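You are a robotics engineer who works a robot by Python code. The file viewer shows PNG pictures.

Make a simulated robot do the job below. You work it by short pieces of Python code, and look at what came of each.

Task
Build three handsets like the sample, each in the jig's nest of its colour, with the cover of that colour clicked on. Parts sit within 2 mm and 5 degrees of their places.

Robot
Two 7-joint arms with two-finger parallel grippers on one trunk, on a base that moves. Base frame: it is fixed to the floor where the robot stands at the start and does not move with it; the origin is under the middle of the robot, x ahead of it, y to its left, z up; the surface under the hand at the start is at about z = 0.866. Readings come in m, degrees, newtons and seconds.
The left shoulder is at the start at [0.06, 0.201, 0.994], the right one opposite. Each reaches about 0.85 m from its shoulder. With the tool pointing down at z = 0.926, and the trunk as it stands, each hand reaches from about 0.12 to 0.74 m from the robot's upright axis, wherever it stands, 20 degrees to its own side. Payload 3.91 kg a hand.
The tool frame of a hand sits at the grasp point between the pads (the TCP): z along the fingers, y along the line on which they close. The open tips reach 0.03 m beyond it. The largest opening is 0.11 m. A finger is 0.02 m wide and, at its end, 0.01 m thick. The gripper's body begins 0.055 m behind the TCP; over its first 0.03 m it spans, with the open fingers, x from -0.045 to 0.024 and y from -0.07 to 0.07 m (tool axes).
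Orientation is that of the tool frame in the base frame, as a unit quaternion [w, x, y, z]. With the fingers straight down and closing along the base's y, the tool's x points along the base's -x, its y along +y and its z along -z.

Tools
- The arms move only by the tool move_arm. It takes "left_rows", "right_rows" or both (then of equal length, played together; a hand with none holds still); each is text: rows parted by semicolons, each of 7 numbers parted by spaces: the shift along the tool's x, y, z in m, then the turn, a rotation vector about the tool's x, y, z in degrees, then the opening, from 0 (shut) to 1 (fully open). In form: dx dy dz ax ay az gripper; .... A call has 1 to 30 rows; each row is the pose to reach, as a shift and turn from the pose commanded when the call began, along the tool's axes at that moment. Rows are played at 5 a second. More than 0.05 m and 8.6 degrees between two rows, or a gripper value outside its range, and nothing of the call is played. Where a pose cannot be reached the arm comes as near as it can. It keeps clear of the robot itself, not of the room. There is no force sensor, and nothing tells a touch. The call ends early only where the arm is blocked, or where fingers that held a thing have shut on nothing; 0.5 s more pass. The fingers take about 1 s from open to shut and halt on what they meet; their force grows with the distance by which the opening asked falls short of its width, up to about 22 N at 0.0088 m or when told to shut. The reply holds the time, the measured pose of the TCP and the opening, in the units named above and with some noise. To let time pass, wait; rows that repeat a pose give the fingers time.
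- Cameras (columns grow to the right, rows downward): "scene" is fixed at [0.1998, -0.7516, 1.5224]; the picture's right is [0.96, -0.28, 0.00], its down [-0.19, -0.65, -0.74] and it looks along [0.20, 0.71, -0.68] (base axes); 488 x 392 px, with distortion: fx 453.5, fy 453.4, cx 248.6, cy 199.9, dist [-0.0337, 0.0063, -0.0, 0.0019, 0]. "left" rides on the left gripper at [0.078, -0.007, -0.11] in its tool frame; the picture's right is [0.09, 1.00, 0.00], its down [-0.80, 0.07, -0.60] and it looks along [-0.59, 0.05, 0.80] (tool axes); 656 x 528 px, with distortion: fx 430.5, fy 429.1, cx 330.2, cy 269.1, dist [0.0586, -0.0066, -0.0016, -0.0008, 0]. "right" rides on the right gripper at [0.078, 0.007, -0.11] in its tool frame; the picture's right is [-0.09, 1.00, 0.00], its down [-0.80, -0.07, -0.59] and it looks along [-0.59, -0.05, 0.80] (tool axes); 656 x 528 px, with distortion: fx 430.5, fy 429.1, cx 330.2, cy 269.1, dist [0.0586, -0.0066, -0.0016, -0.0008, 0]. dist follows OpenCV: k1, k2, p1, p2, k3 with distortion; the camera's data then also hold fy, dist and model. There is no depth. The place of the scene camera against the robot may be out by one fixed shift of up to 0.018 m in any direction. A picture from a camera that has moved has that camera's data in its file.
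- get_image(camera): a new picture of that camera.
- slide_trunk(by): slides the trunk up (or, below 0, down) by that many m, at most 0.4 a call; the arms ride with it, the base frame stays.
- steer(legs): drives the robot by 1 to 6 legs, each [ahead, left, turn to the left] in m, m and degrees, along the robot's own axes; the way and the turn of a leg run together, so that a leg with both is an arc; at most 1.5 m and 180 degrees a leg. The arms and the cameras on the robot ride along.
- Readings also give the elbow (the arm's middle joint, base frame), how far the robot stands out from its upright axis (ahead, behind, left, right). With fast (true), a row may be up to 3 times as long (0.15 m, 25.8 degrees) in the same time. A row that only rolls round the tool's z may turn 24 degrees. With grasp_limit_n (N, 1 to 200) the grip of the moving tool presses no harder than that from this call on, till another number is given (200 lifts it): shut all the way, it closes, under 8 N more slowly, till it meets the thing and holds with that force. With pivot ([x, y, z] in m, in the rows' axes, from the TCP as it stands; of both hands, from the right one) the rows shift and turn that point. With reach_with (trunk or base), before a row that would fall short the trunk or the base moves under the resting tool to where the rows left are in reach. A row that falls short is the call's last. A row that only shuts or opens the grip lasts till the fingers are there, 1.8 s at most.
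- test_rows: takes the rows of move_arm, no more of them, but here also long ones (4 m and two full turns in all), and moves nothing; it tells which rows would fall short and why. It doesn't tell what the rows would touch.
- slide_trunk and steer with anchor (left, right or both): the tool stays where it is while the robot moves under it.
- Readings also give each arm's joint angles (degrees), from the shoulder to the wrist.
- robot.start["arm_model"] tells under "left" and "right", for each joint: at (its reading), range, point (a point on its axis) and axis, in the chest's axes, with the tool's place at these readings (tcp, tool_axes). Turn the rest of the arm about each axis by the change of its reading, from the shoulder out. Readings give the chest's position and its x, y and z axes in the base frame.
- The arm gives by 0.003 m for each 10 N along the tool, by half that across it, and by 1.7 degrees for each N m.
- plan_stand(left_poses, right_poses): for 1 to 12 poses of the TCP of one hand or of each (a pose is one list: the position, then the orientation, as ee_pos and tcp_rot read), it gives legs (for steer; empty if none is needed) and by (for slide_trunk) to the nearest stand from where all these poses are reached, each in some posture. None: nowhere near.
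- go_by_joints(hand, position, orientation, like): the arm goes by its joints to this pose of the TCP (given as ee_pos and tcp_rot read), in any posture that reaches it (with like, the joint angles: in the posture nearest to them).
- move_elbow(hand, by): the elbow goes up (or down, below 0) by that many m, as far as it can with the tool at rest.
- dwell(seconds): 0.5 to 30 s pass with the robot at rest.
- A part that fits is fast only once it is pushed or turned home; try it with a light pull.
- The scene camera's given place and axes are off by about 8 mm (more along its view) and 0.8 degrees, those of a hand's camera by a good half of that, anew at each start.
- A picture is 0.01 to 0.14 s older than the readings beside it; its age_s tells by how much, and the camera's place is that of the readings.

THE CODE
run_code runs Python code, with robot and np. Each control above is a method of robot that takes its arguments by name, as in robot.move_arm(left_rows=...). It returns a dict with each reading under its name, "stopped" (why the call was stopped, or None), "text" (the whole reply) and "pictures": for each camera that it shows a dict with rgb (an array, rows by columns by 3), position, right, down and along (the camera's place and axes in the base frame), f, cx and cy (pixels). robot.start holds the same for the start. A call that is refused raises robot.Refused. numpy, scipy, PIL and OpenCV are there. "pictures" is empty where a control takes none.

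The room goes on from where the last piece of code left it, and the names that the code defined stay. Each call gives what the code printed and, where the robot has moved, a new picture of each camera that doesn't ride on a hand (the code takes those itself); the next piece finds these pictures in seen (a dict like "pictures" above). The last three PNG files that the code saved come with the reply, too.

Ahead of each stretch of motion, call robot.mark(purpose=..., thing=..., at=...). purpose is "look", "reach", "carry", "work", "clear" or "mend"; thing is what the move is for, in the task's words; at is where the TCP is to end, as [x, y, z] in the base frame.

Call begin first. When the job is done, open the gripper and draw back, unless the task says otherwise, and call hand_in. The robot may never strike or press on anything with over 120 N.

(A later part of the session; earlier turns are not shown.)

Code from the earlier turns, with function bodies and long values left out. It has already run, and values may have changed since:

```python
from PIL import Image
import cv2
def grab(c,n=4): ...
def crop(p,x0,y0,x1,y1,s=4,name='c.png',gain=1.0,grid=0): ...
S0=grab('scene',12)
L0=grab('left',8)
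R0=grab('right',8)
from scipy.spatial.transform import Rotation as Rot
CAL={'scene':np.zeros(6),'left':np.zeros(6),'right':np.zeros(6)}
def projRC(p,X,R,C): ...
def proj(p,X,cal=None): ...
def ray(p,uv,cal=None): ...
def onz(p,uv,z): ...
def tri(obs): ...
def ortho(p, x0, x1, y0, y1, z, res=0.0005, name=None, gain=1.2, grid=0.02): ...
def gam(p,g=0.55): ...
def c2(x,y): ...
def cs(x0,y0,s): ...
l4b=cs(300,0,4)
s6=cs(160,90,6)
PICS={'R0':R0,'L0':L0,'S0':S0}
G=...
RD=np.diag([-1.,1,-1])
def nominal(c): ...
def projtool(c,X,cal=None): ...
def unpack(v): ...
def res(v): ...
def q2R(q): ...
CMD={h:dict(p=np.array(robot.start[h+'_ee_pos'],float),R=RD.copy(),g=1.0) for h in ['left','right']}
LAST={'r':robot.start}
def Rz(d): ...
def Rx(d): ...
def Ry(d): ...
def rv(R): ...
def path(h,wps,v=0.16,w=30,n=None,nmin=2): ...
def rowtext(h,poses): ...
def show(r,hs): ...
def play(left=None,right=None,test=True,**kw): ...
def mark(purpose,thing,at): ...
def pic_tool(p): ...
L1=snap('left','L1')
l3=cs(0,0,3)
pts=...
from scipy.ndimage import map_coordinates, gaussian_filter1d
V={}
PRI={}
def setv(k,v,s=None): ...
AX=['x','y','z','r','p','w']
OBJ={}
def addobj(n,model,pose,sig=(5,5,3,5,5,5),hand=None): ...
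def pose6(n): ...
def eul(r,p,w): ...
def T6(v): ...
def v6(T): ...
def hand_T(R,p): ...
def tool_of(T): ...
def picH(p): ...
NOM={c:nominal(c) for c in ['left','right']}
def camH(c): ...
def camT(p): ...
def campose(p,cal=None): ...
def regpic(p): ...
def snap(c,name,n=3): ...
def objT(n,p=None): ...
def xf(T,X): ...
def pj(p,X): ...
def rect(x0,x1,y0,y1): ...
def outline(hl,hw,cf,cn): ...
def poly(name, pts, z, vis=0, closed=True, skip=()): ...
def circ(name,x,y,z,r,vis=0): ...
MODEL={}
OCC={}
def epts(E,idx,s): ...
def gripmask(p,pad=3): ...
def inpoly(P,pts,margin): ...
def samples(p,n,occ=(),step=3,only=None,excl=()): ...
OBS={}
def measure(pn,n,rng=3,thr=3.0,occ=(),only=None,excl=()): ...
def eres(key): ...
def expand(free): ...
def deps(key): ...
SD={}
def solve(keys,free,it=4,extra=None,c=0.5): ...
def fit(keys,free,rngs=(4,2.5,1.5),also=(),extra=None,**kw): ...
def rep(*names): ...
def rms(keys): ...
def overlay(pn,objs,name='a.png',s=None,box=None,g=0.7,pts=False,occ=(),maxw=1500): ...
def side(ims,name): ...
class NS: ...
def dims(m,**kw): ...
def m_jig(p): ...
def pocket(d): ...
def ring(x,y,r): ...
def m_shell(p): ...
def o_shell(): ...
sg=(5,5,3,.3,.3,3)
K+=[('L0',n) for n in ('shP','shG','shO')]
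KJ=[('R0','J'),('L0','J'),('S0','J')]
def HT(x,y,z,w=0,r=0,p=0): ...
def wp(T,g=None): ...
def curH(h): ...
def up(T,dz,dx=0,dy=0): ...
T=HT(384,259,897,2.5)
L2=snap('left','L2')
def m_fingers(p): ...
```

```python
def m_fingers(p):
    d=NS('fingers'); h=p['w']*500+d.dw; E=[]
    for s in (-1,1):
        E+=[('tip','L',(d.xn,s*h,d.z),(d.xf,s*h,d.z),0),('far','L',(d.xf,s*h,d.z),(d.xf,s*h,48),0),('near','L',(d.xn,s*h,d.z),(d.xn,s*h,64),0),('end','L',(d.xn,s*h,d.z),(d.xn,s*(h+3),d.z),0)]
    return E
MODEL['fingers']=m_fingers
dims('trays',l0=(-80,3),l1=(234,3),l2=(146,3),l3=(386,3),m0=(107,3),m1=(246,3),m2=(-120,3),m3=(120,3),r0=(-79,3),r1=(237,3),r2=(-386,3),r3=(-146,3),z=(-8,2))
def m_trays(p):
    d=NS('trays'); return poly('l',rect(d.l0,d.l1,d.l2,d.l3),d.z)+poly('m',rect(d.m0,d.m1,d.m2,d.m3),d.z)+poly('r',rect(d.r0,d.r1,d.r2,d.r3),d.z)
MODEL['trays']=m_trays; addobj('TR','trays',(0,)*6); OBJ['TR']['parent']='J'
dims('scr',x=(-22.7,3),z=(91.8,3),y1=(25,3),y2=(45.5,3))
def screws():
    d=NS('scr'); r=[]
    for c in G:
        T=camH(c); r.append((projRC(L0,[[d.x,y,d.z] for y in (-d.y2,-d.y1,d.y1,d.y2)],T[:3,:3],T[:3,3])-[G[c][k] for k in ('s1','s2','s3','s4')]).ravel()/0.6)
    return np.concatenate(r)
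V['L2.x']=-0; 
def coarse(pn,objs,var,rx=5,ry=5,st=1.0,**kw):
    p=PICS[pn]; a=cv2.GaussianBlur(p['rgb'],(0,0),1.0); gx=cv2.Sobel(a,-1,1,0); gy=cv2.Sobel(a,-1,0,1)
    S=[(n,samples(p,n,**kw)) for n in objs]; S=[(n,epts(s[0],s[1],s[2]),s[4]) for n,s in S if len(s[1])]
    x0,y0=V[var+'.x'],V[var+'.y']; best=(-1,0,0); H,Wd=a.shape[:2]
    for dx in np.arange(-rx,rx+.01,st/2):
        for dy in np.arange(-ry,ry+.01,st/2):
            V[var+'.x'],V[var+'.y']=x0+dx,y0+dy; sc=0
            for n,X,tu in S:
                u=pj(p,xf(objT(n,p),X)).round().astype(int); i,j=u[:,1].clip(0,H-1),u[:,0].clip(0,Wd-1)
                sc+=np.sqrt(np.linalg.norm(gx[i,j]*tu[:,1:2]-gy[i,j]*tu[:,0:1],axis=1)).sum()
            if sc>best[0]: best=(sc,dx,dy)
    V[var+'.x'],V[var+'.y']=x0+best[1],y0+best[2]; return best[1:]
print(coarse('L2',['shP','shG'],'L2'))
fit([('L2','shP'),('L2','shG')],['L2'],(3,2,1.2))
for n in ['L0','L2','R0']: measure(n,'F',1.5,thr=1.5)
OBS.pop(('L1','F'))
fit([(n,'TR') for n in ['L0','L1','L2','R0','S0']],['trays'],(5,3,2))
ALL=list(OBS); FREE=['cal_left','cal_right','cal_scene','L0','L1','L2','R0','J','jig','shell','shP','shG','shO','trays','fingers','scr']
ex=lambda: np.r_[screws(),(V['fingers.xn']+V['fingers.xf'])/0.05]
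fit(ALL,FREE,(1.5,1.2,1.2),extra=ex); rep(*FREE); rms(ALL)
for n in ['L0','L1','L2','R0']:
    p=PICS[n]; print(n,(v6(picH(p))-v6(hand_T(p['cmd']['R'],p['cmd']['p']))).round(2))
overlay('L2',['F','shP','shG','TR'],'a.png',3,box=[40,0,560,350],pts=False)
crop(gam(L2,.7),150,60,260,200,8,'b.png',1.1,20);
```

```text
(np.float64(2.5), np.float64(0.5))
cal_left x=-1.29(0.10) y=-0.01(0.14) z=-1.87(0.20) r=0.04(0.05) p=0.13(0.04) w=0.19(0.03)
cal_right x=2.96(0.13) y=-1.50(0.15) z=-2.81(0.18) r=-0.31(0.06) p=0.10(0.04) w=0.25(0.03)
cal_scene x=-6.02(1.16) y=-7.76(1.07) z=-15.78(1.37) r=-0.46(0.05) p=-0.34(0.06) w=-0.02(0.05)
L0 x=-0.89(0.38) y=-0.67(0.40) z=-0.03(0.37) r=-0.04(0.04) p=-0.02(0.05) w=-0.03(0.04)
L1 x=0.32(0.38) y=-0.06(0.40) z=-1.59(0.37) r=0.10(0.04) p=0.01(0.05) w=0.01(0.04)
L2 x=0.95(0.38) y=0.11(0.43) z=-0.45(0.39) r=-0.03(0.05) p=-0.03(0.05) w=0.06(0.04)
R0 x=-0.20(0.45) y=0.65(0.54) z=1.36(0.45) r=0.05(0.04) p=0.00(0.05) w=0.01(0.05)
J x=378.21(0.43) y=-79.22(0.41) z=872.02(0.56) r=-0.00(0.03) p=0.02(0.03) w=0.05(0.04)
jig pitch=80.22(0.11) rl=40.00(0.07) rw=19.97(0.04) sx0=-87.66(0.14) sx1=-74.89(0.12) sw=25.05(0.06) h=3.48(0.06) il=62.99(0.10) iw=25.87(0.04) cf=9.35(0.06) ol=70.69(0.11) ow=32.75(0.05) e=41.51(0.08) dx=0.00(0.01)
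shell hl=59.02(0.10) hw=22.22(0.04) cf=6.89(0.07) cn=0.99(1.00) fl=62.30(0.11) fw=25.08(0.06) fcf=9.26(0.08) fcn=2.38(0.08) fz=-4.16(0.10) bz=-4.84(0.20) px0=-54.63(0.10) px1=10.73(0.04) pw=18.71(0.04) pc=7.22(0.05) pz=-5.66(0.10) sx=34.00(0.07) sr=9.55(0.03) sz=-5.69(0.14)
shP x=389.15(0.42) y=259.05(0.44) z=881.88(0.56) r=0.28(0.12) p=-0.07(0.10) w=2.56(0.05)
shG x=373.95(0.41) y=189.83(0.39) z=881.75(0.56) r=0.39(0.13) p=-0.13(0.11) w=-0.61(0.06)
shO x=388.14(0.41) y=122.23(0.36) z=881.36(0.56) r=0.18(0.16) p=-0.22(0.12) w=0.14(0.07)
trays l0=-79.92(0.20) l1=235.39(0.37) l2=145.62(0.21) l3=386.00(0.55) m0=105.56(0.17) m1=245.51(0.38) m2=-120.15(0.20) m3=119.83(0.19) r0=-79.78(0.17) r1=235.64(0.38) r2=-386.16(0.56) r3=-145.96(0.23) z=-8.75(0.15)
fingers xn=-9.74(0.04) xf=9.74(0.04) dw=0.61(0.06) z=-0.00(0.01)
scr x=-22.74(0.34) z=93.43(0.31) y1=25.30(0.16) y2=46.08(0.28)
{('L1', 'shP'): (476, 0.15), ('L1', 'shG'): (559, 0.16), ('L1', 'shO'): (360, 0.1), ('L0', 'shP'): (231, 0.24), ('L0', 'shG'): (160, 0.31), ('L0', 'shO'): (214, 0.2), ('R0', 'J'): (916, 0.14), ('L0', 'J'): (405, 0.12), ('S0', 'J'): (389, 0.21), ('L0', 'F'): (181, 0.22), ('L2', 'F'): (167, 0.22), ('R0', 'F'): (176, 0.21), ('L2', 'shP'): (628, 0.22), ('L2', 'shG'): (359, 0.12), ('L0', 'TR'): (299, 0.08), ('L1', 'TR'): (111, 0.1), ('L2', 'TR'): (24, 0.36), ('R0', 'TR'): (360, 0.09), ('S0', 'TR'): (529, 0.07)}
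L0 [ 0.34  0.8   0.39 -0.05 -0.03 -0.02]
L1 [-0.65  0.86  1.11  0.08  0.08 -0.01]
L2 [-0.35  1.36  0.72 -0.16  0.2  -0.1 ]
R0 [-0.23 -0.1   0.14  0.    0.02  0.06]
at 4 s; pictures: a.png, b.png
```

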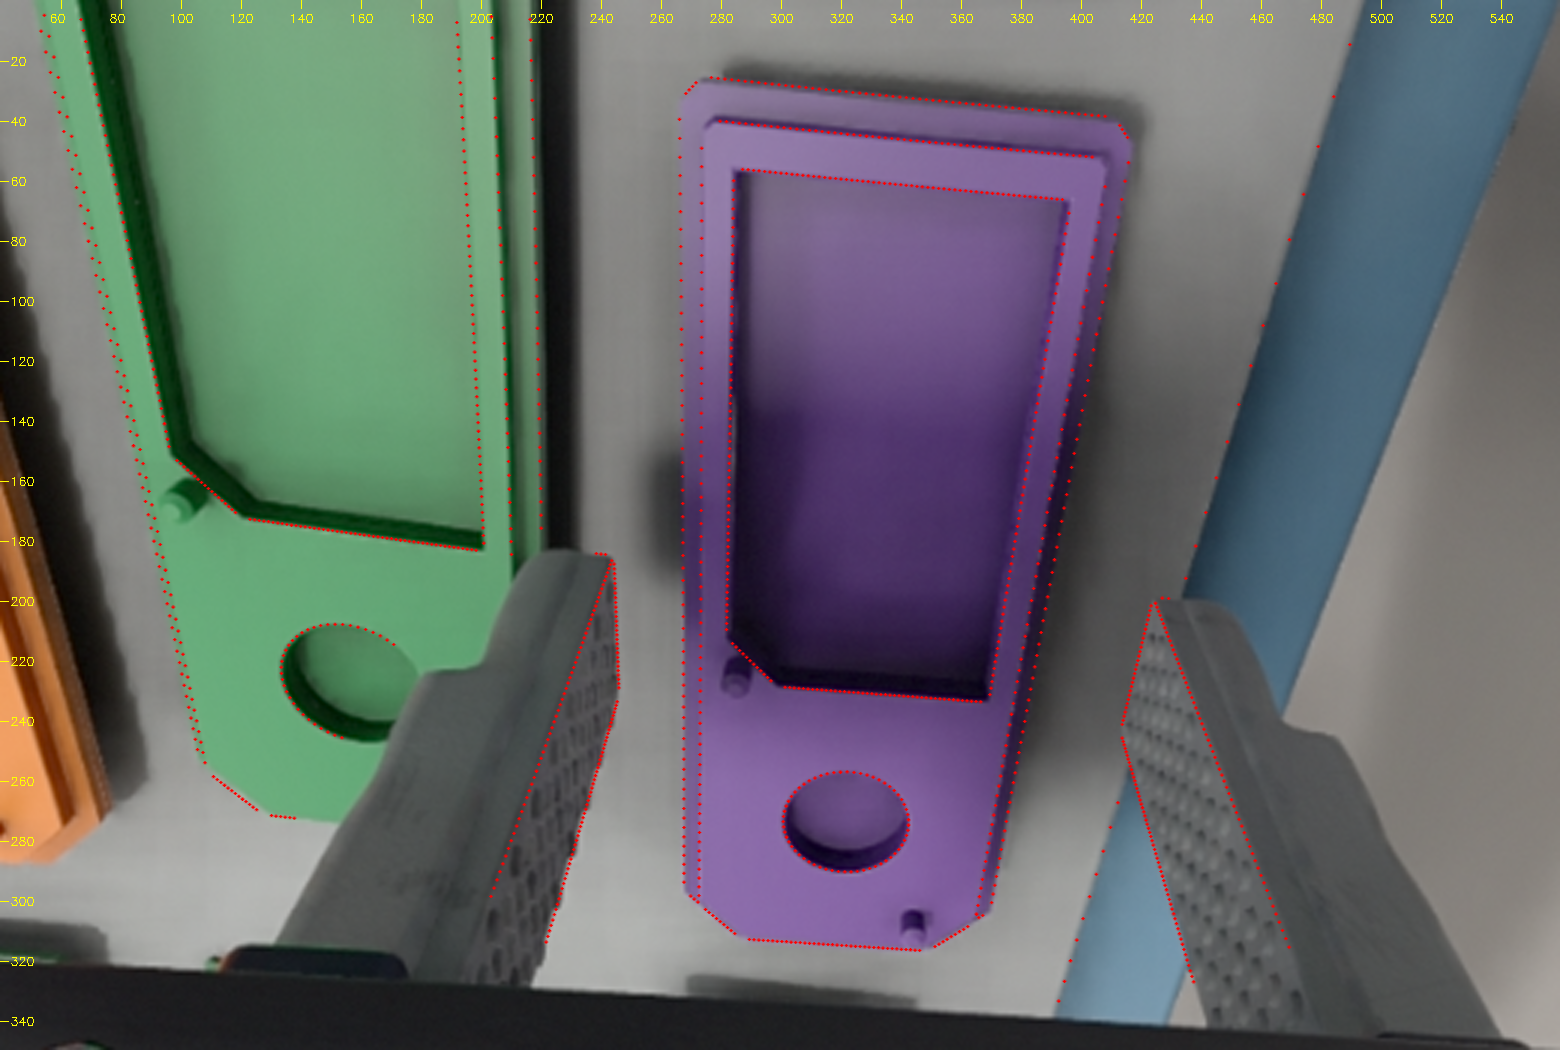

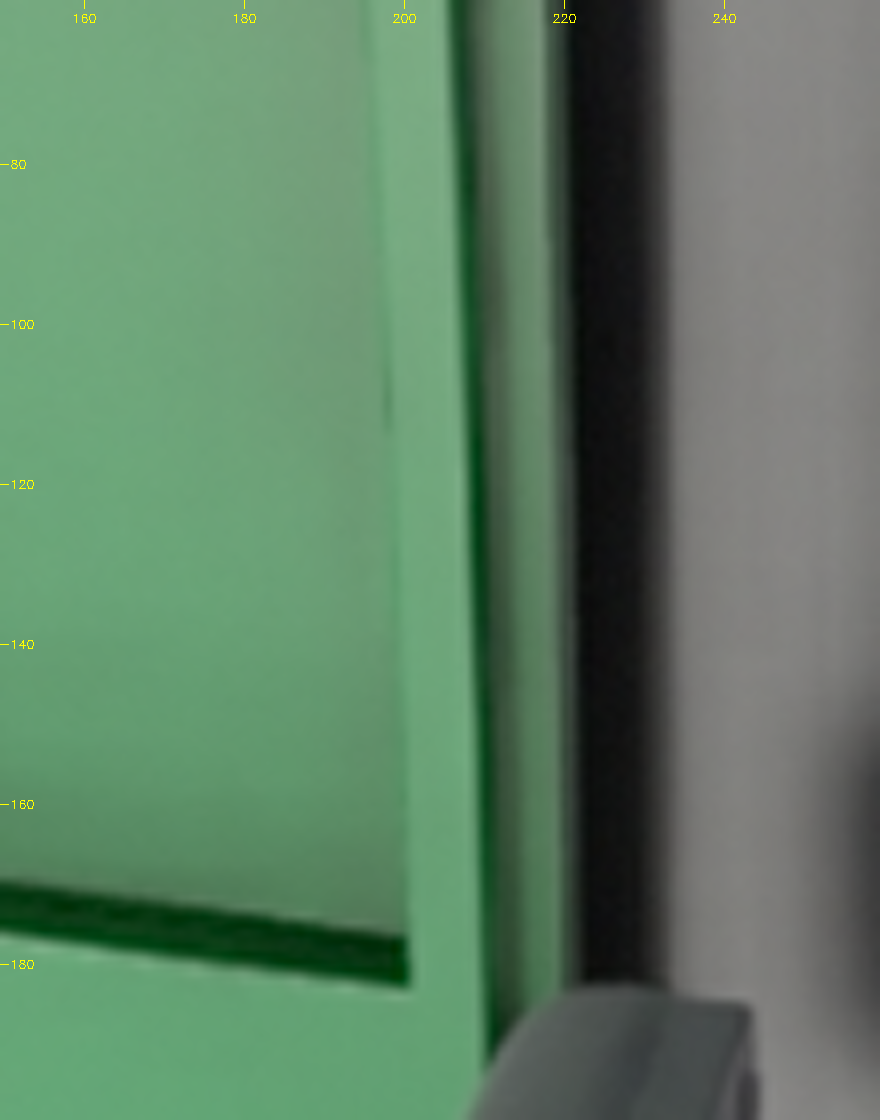

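```python
side([overlay('L2',['TR'],None,3,box=[380,0,520,350],pts=True),overlay('L1',['TR'],None,3,box=[400,0,540,350],pts=True),overlay('L0',['TR'],None,3,box=[516,0,656,350],pts=True)],'a.png')
crop(gam(L2,.8),0,0,130,300,5,'b.png',1.1,20);
overlay('S0',['TR','J','shP','shG','shO'],'c.png',6,box=[170,90,380,270]);
```

```text
at 4 s; pictures: a.png, b.png, c.png
```

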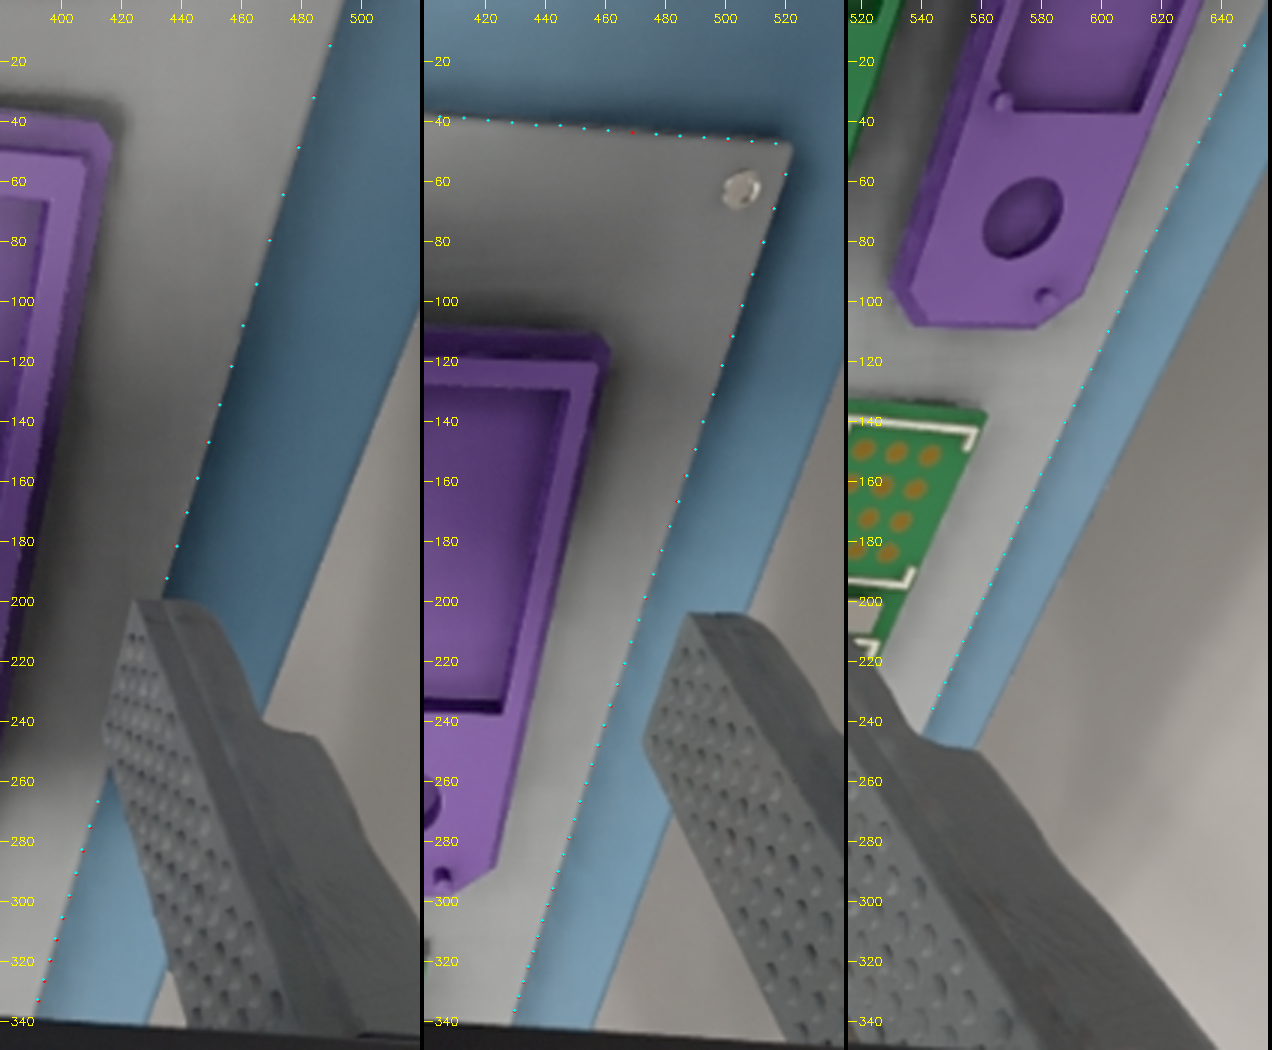

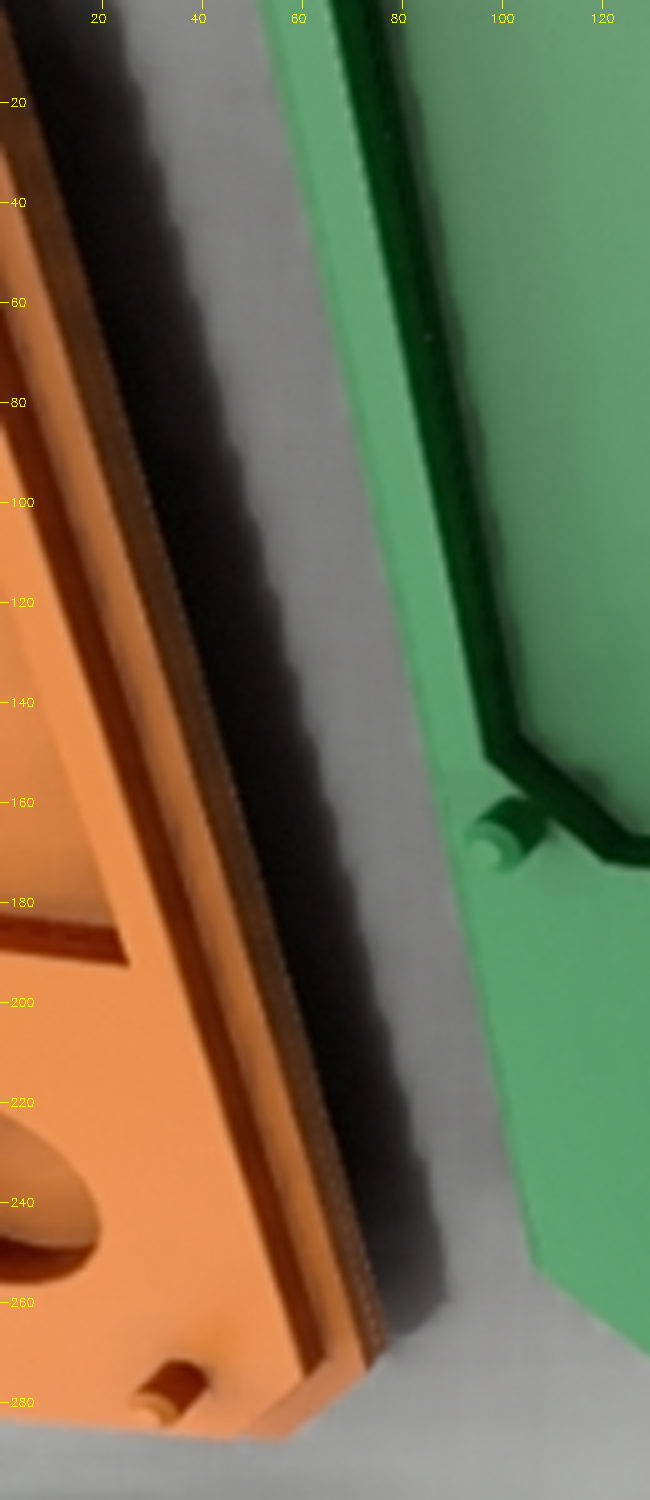

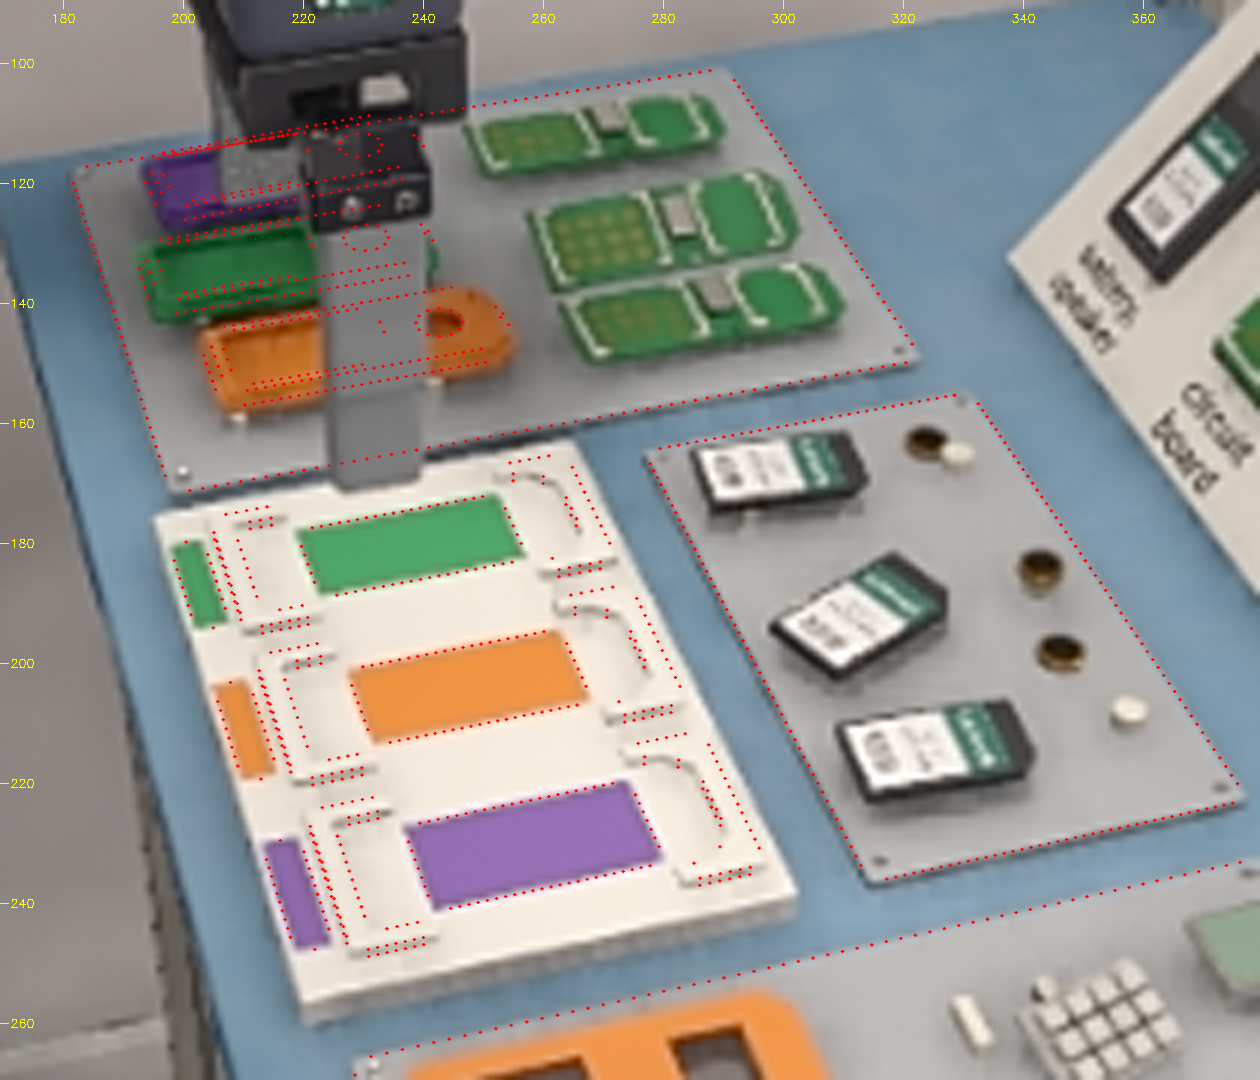

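```python
setv('shell.bz',-8,1)
for n in ('shP','shG','shO'): setv(n+'.r',0,.03); setv(n+'.p',0,.03)
measure('L2','shO',2); ALL=list(OBS)
fit(ALL,FREE,(1.5,1.2,1.2),extra=ex); rep('cal_left','fingers','shell','shP','shG','shO','J')
def off(pn):
    p=PICS[pn]; return v6(picH(p))-v6(hand_T(p['cmd']['R'],p['cmd']['p']))
print(off('L2'))
def cmdT(T,o): return up(T,-o[2],-o[0],-o[1])
GS=HT(-6,0,V['shell.bz']+0.6)
T=cmdT(objT('shP')@GS,off('L2')); print(v6(T))
def grip(poses,w):
    return poses+[(poses[-1][0],poses[-1][1],w/110)]
assert abs(V['shell.bz']+8)<1
mark('reach','purple shell',tool_of(T)[0])
play(left=grip(path('left',[wp(T,58)],v=0.06),0),grasp_limit_n=15)
L3=snap('left','L3')
overlay('L3',['F','shP','shG'],'a.png',3,box=[40,0,560,350]);
```

```text
cal_left x=-1.16(0.10) y=0.15(0.13) z=-1.81(0.20) r=0.11(0.05) p=0.09(0.04) w=0.18(0.03)
fingers xn=-9.75(0.04) xf=9.75(0.04) dw=0.59(0.06) z=-0.00(0.01)
shell hl=59.12(0.10) hw=22.15(0.04) cf=7.33(0.07) cn=1.00(1.00) fl=61.95(0.11) fw=25.01(0.05) fcf=9.02(0.06) fcn=1.86(0.09) fz=-3.71(0.07) bz=-8.53(0.11) px0=-54.78(0.10) px1=10.68(0.04) pw=18.68(0.04) pc=7.13(0.05) pz=-5.92(0.05) sx=34.00(0.07) sr=9.57(0.03) sz=-5.88(0.08)
shP x=389.15(0.42) y=259.00(0.44) z=881.58(0.56) r=0.01(0.03) p=-0.00(0.03) w=2.59(0.05)
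shG x=374.03(0.40) y=189.74(0.39) z=881.45(0.56) r=0.02(0.03) p=0.00(0.03) w=-0.67(0.05)
shO x=388.08(0.41) y=122.21(0.36) z=881.43(0.56) r=0.01(0.03) p=-0.01(0.03) w=0.08(0.06)
J x=378.02(0.42) y=-79.22(0.41) z=872.25(0.56) r=-0.00(0.03) p=0.02(0.03) w=0.05(0.04)
[-0.47105  1.27781  0.60223 -0.22686  0.23037 -0.09034]
[383.62588 257.45768 873.04679   0.01306  -0.00357   2.58539]
left t 7.0 cmd [0.3836 0.2575 0.903 ] err mm [1.  1.4 1.5] rot [ 0.1   0.01 -0.29] w 0.0493 stopped None
at 7 s; pictures: scene, a.png
```

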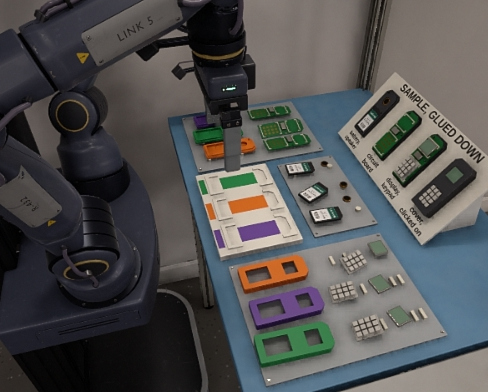

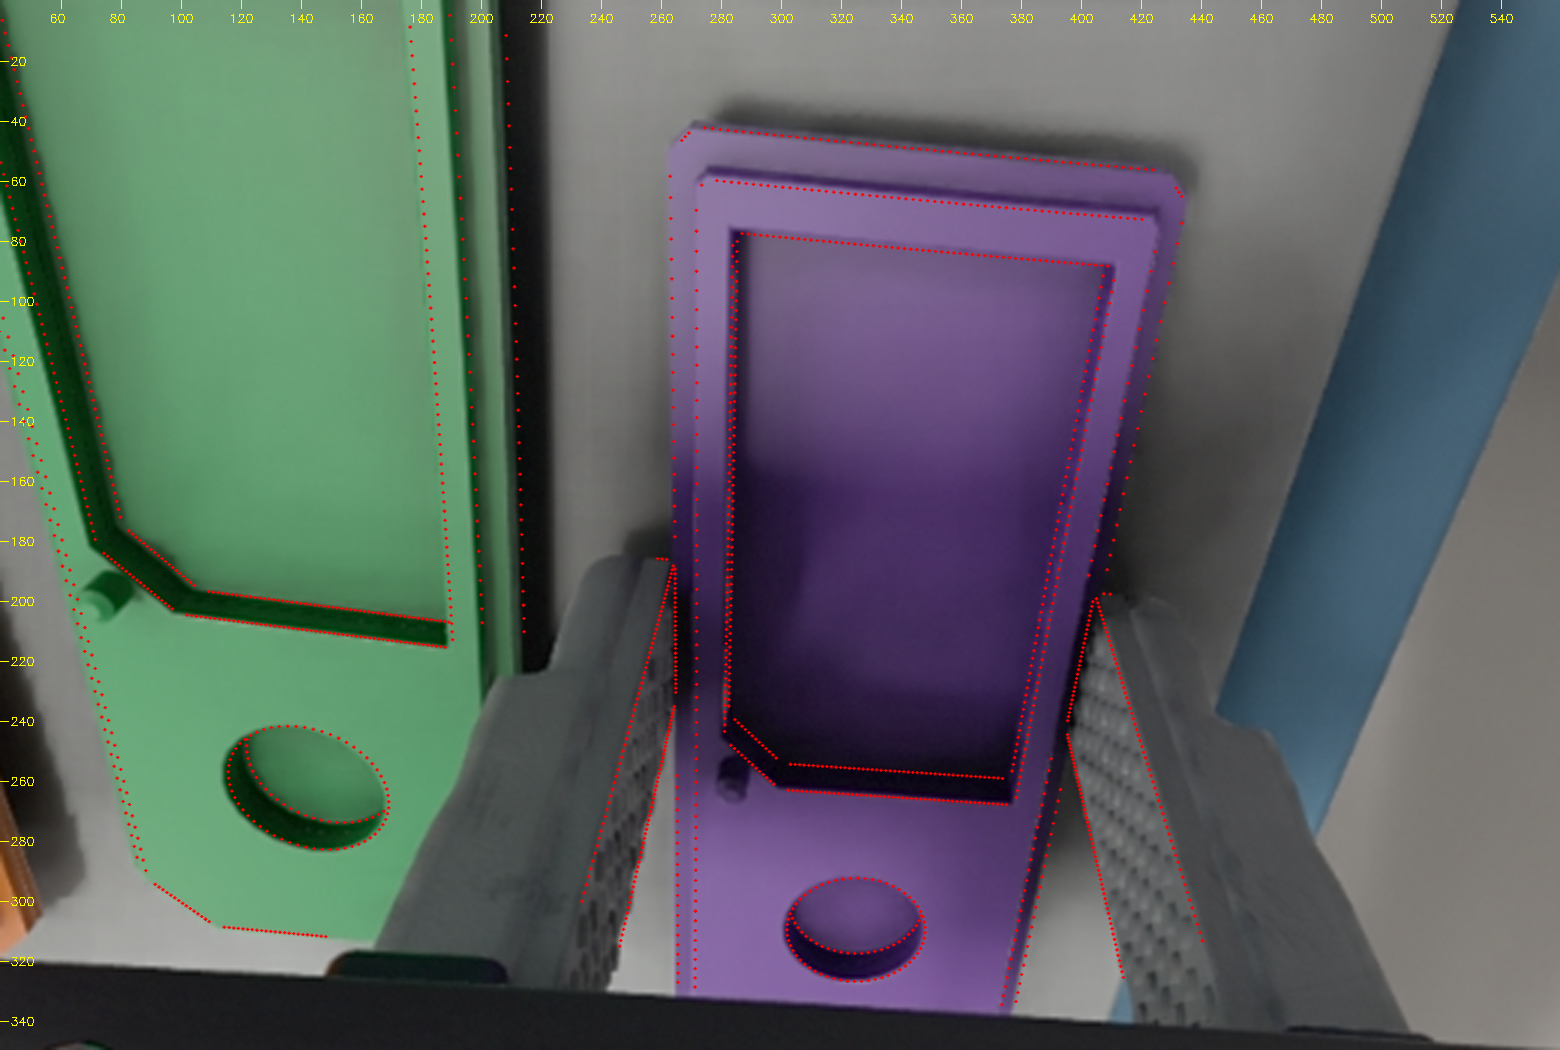

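```python
fit([('L3','shG'),('L3','TR')],['L3'],(3,2,1.2)); print('off',off('L3'))
def hold(name,src,pn,sig=(2,2,2,2,2,2)):
    addobj(name,OBJ[src]['model'],v6(np.linalg.inv(picH(PICS[pn]))@objT(src)),sig,hand=True)
hold('hP','shP','L3'); fit([('L3','hP')],['hP'],(3,2,1.2)); rep('hP'); measure('L3','F',1.5,thr=1.5,only=['far','near','end'])
NEST={'P':-1,'O':0,'G':1}
def nestT(c): return objT('J')@HT(0,NEST[c]*V['jig.pitch'],-V['shell.bz'])
T=cmdT(nestT('P')@np.linalg.inv(T6(pose6('hP'))),off('L3')); print(v6(T))
T=HT(*v6(T)[:3],v6(T)[5])
c=curH('left')
lp=path('left',[wp(up(c,25,0,-5)),wp(up(c,42,0,-70)),wp(up(T,38,0,60)),wp(up(T,9))],v=0.2)
rp=path('right',[wp(HT(440,-365,975),None)],v=0.2)
print(len(lp),len(rp))
mark('carry','purple shell',tool_of(T)[0])
play(left=lp,right=rp)
L4=snap('left','L4'); R1=snap('right','R1'); S2=snap('scene','S2',4)
overlay('L4',['hP','J'],'a.png',2,box=[0,0,656,360],occ=['hP'])
crop(R1,0,0,656,360,3,'b.png',1.2,20);
```

```text
off [-0.79528  1.32865  0.51515 -0.04565 -0.00688 -0.21527]
hP x=6.10(0.03) y=-0.05(0.03) z=7.98(0.07) r=0.34(0.26) p=0.09(0.09) w=0.04(0.03)
[ 372.79669 -160.75017  872.28625   -0.33816   -0.07003    0.00639]
17 9
left t 11.5 cmd [ 0.3728 -0.1608  0.9113] err mm [ 0.2 -0.1  1.6] rot [-0.11  0.11 -0.01] w 0.0493 stopped None
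right t 11.5 cmd [ 0.44  -0.365  1.005] err mm [-1.4  1.5  0.4] rot [0.   0.23 0.  ] w 0.1101 stopped None
at 11 s; pictures: scene, a.png, b.png
```

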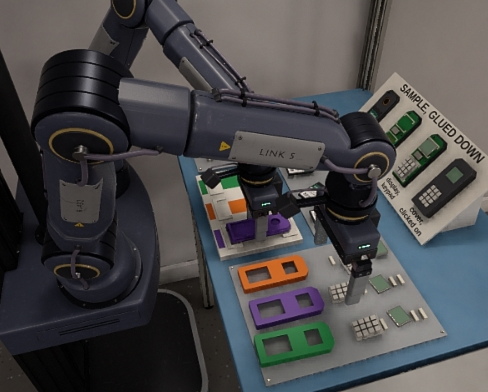

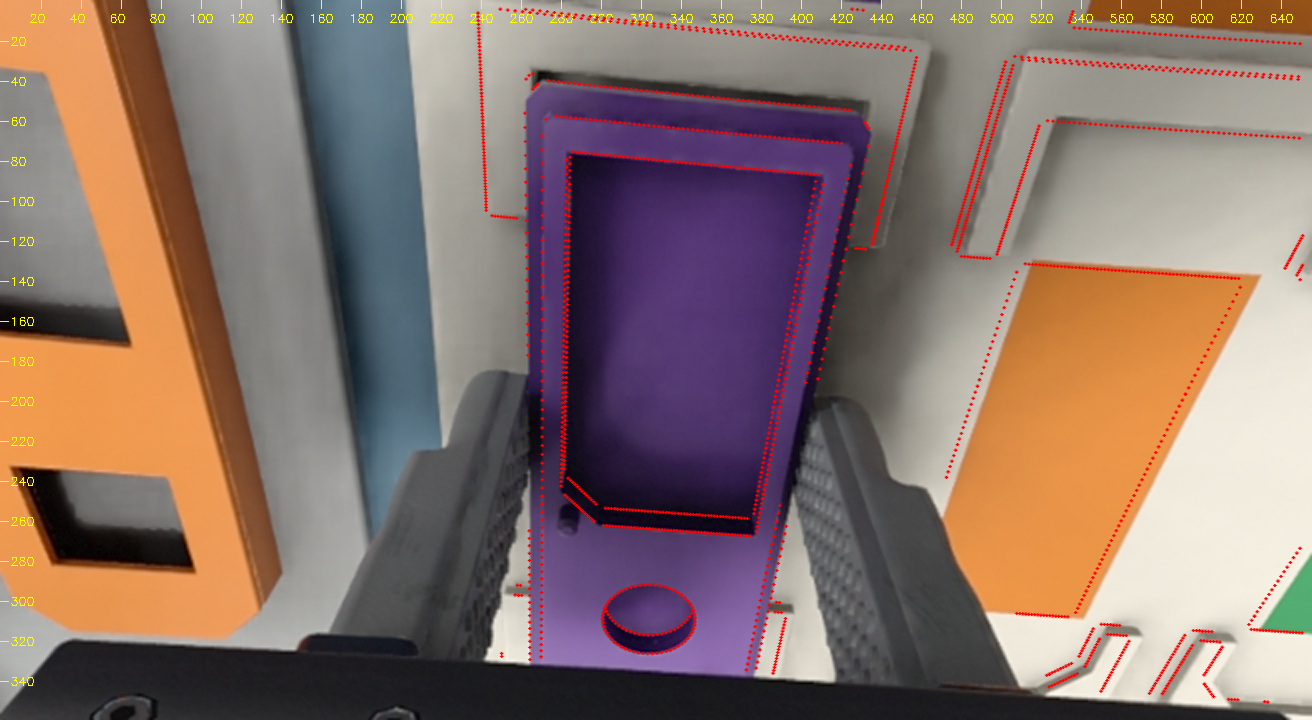

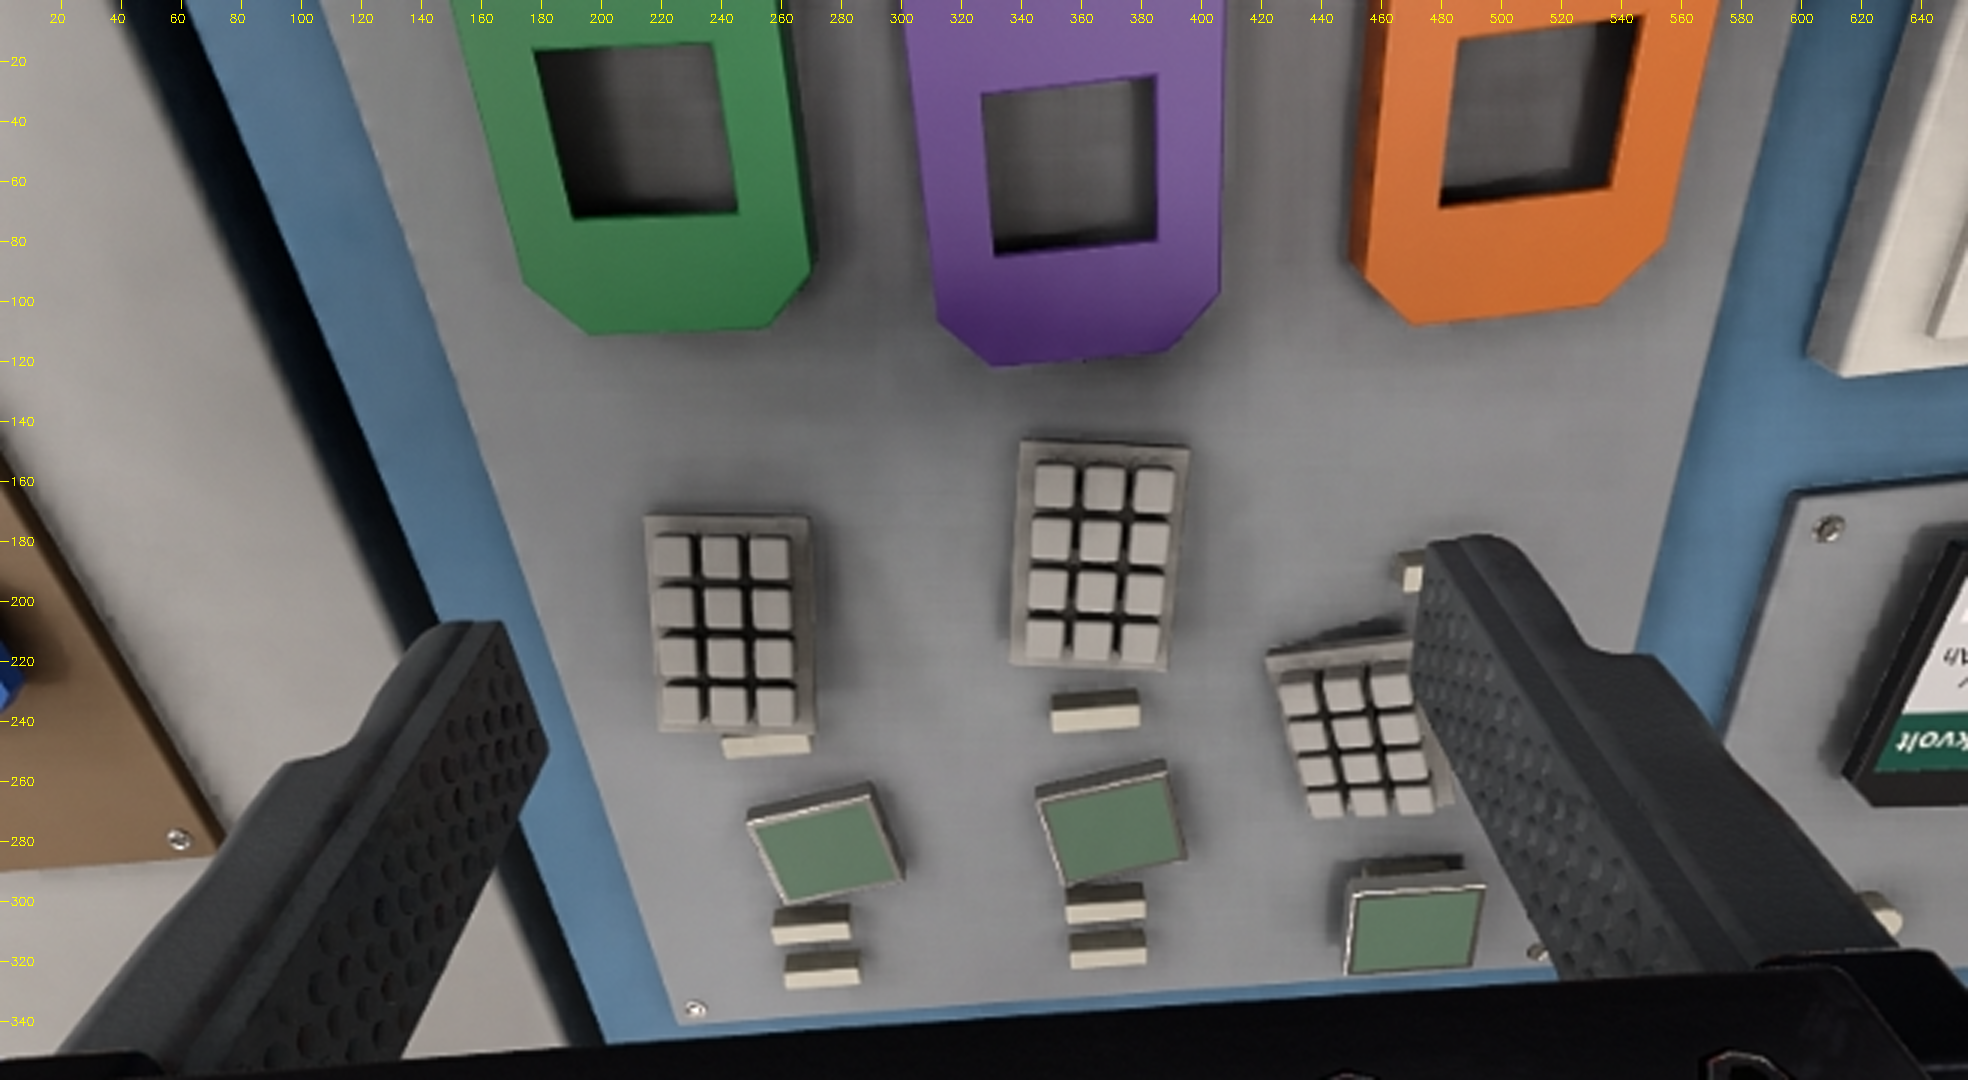

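```python
print(coarse('L4',['J'],'L4',occ=['hP']))
for a in 'xyz': PRI['L4.'+a]=(0,2)
fit([('L4','J')],['L4'],(6,4,2,1.2),occ=['hP']); rep('L4'); print(off('L4'))
for a in 'xyz': PRI['L4.'+a]=(0,.8)
fit([('L4','hP')],['hP'],(2,1.2)); rep('hP')
measure('L4','F',1.5,thr=1.5,only=['far','near','end']); measure('R1','F',1.5,thr=1.5); measure('L4','TR',2,occ=['hP'],only=['r'])
fit([('R1','TR')],['R1'],(5,3,2))
ALL=list(OBS); FREE+=['L3','L4','R1','hP']
# the true pose also stays near the commanded one plus a steady offset
for h in ['left','right']:
    for a in 'xyz': setv('o_%s.%s'%(h,a),0,1.5)
def cmdres(names):
    r=[]
    for n in names:
        p=PICS[n]; H=picH(p); o=np.array([V['o_%s.%s'%(p['cam'],a)] for a in 'xyz'])
        tcp=H[:3,3]+H[:3,2]*30
        r+=list((tcp-p['cmd']['p']*1000-o)/0.6)+list((tcp-p['ee']*1000)/0.8)
    return np.array(r)
PN=['L0','L1','L2','L3','L4','R0','R1']; FREE+=['o_left','o_right']
ex=lambda: np.r_[screws(),(V['fingers.xn']+V['fingers.xf'])/0.05,cmdres(PN)]
fit(ALL,FREE,(1.5,1.2,1.2),extra=ex); rep(*FREE); rms(ALL)
for n in PN: print(n,off(n).round(2))
overlay('L4',['hP','J'],'a.png',3,box=[150,0,656,350],occ=['hP'])
overlay('S2',['J'],'b.png',9,box=[190,170,320,270]);
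```

```text
(np.float64(1.0), np.float64(-2.5))
L4 x=1.14(0.02) y=-1.13(0.03) z=-1.88(0.07) r=-0.04(0.03) p=-0.17(0.04) w=-0.07(0.01)
[-1.14719  0.67146  0.63783 -0.22462  0.03352 -0.069  ]
hP x=6.17(0.03) y=-0.04(0.03) z=7.93(0.07) r=0.26(0.23) p=0.12(0.08) w=0.02(0.03)
Traceback (most recent call last):
  File "code11", line 169, in fit
    solve(list(keys)+list(also),free,extra=extra,c=max(0.4,rg/4))
    ~~~~~^^^^^^^^^^^^^^^^^^^^^^^^^^^^^^^^^^^^^^^^^^^^^^^^^^^^^^^^
  File "code11", line 154, in solve
    r=fn(); w=OBS[k]['w']/np.sqrt(1+(r/c)**2) if k else np.ones(len(r))
  File "code17", line 21, in <lambda>
    ex=lambda: np.r_[screws(),(V['fingers.xn']+V['fingers.xf'])/0.05,cmdres(PN)]
                                                                     ~~~~~~^^^^
  File "code17", line 18, in cmdres
    r+=list((tcp-p['cmd']['p']*1000-o)/0.6)+list((tcp-p['ee']*1000)/0.8)
                                                      ~^^^^^^
KeyError: 'ee'
at 11 s; pictures: none, as the robot has not moved
```

```python
L0['ee']=np.array(robot.start['left_ee_pos']); R0['ee']=np.array(robot.start['right_ee_pos'])
fit(ALL,FREE,(1.5,1.2,1.2),extra=ex); rep(*FREE); rms(ALL)
for n in PN: print(n,off(n).round(2))
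overlay('L4',['hP','J'],'a.png',3,box=[150,0,656,350],occ=['hP'])
overlay('S2',['J'],'b.png',9,box=[190,170,320,270]);
```

```text
cal_left x=-1.14(0.07) y=0.14(0.10) z=-2.37(0.15) r=0.08(0.04) p=0.07(0.03) w=0.18(0.02)
cal_right x=2.88(0.11) y=-1.35(0.12) z=-3.35(0.12) r=-0.29(0.05) p=0.12(0.04) w=0.25(0.02)
cal_scene x=-5.94(1.02) y=-8.34(0.93) z=-14.66(0.83) r=-0.45(0.05) p=-0.37(0.06) w=-0.02(0.05)
L0 x=-0.89(0.24) y=-0.85(0.26) z=0.10(0.23) r=0.01(0.03) p=-0.00(0.04) w=0.01(0.03)
L1 x=0.26(0.24) y=-0.29(0.24) z=-1.51(0.23) r=0.04(0.04) p=0.01(0.04) w=0.03(0.03)
L2 x=0.78(0.24) y=-0.29(0.26) z=-0.34(0.23) r=-0.09(0.04) p=-0.00(0.04) w=0.09(0.03)
R0 x=0.04(0.28) y=0.73(0.29) z=1.19(0.28) r=0.07(0.04) p=0.01(0.04) w=-0.00(0.04)
J x=377.69(0.24) y=-79.23(0.22) z=873.35(0.32) r=0.00(0.02) p=0.02(0.03) w=0.05(0.03)
jig pitch=80.11(0.06) rl=39.97(0.04) rw=19.94(0.03) sx0=-87.47(0.09) sx1=-74.70(0.07) sw=24.98(0.04) h=3.34(0.03) il=62.75(0.06) iw=25.77(0.03) cf=9.10(0.05) ol=70.65(0.06) ow=32.76(0.03) e=41.32(0.04) dx=0.01(0.01)
shell hl=59.07(0.06) hw=22.15(0.03) cf=7.68(0.06) cn=1.24(0.05) fl=61.89(0.07) fw=24.97(0.03) fcf=8.97(0.06) fcn=1.83(0.06) fz=-3.73(0.06) bz=-8.61(0.10) px0=-54.73(0.06) px1=10.65(0.03) pw=18.65(0.02) pc=7.07(0.04) pz=-5.92(0.04) sx=33.97(0.05) sr=9.57(0.02) sz=-5.88(0.06)
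shP x=388.77(0.26) y=258.63(0.26) z=882.45(0.33) r=0.02(0.03) p=-0.01(0.03) w=2.60(0.04)
shG x=373.70(0.24) y=189.40(0.24) z=882.25(0.32) r=0.03(0.03) p=0.00(0.03) w=-0.65(0.04)
shO x=387.72(0.24) y=121.94(0.23) z=882.28(0.32) r=0.01(0.03) p=-0.01(0.03) w=0.07(0.05)
trays l0=-79.87(0.15) l1=234.92(0.23) l2=145.40(0.12) l3=385.27(0.29) m0=105.39(0.11) m1=245.03(0.23) m2=-119.89(0.13) m3=119.66(0.13) r0=-79.55(0.14) r1=235.21(0.24) r2=-385.21(0.32) r3=-145.55(0.12) z=-8.89(0.13)
fingers xn=-9.79(0.03) xf=9.79(0.03) dw=0.77(0.04) z=-0.00(0.01)
scr x=-23.10(0.29) z=94.03(0.26) y1=25.23(0.14) y2=45.97(0.24)
L3 x=0.32(0.24) y=0.05(0.26) z=-0.35(0.24) r=-0.07(0.05) p=-0.01(0.05) w=-0.05(0.04)
L4 x=1.17(0.23) y=-1.01(0.24) z=-1.44(0.24) r=-0.04(0.04) p=-0.08(0.04) w=-0.06(0.03)
R1 x=0.57(0.30) y=0.68(0.33) z=0.63(0.28) r=-0.01(0.05) p=0.01(0.05) w=-0.01(0.04)
hP x=5.78(0.12) y=-0.08(0.03) z=8.58(0.20) r=0.19(0.17) p=0.10(0.08) w=0.01(0.04)
o_left x=-0.50(0.33) y=0.83(0.34) z=0.85(0.33)
o_right x=-0.53(0.47) y=0.02(0.48) z=0.44(0.47)
{('L1', 'shP'): (496, 0.15), ('L1', 'shG'): (560, 0.15), ('L1', 'shO'): (362, 0.11), ('L0', 'shP'): (264, 0.2), ('L0', 'shG'): (181, 0.16), ('L0', 'shO'): (213, 0.21), ('R0', 'J'): (920, 0.12), ('L0', 'J'): (408, 0.13), ('S0', 'J'): (392, 0.22), ('L0', 'F'): (181, 0.2), ('L2', 'F'): (167, 0.2), ('R0', 'F'): (180, 0.21), ('L2', 'shP'): (671, 0.19), ('L2', 'shG'): (422, 0.19), ('L0', 'TR'): (299, 0.07), ('L1', 'TR'): (111, 0.14), ('L2', 'TR'): (24, 0.27), ('R0', 'TR'): (361, 0.09), ('S0', 'TR'): (528, 0.08), ('L2', 'shO'): (182, 0.12), ('L3', 'shG'): (477, 0.19), ('L3', 'TR'): (15, 0.08), ('L3', 'hP'): (634, 0.19), ('L3', 'F'): (133, 0.23), ('L4', 'J'): (646, 0.2), ('L4', 'hP'): (631, 0.18), ('L4', 'F'): (131, 0.37), ('R1', 'F'): (180, 0.23), ('L4', 'TR'):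 (16, 0.2), ('R1', 'TR'): (152, 0.09)}
L0 [ 0.35  0.62  0.52 -0.01 -0.02  0.01]
L1 [-0.71  0.63  1.2   0.02  0.08  0.01]
L2 [-0.52  0.96  0.83 -0.21  0.23 -0.07]
L3 [-0.82  1.02  0.78 -0.02  0.01 -0.21]
L4 [-1.11  0.79  1.09 -0.22  0.12 -0.06]
R0 [ 0.01 -0.02 -0.03  0.02  0.02  0.05]
R1 [-1.2   0.12  0.97  0.1   0.04  0.03]
at 11 s; pictures: a.png, b.png
```

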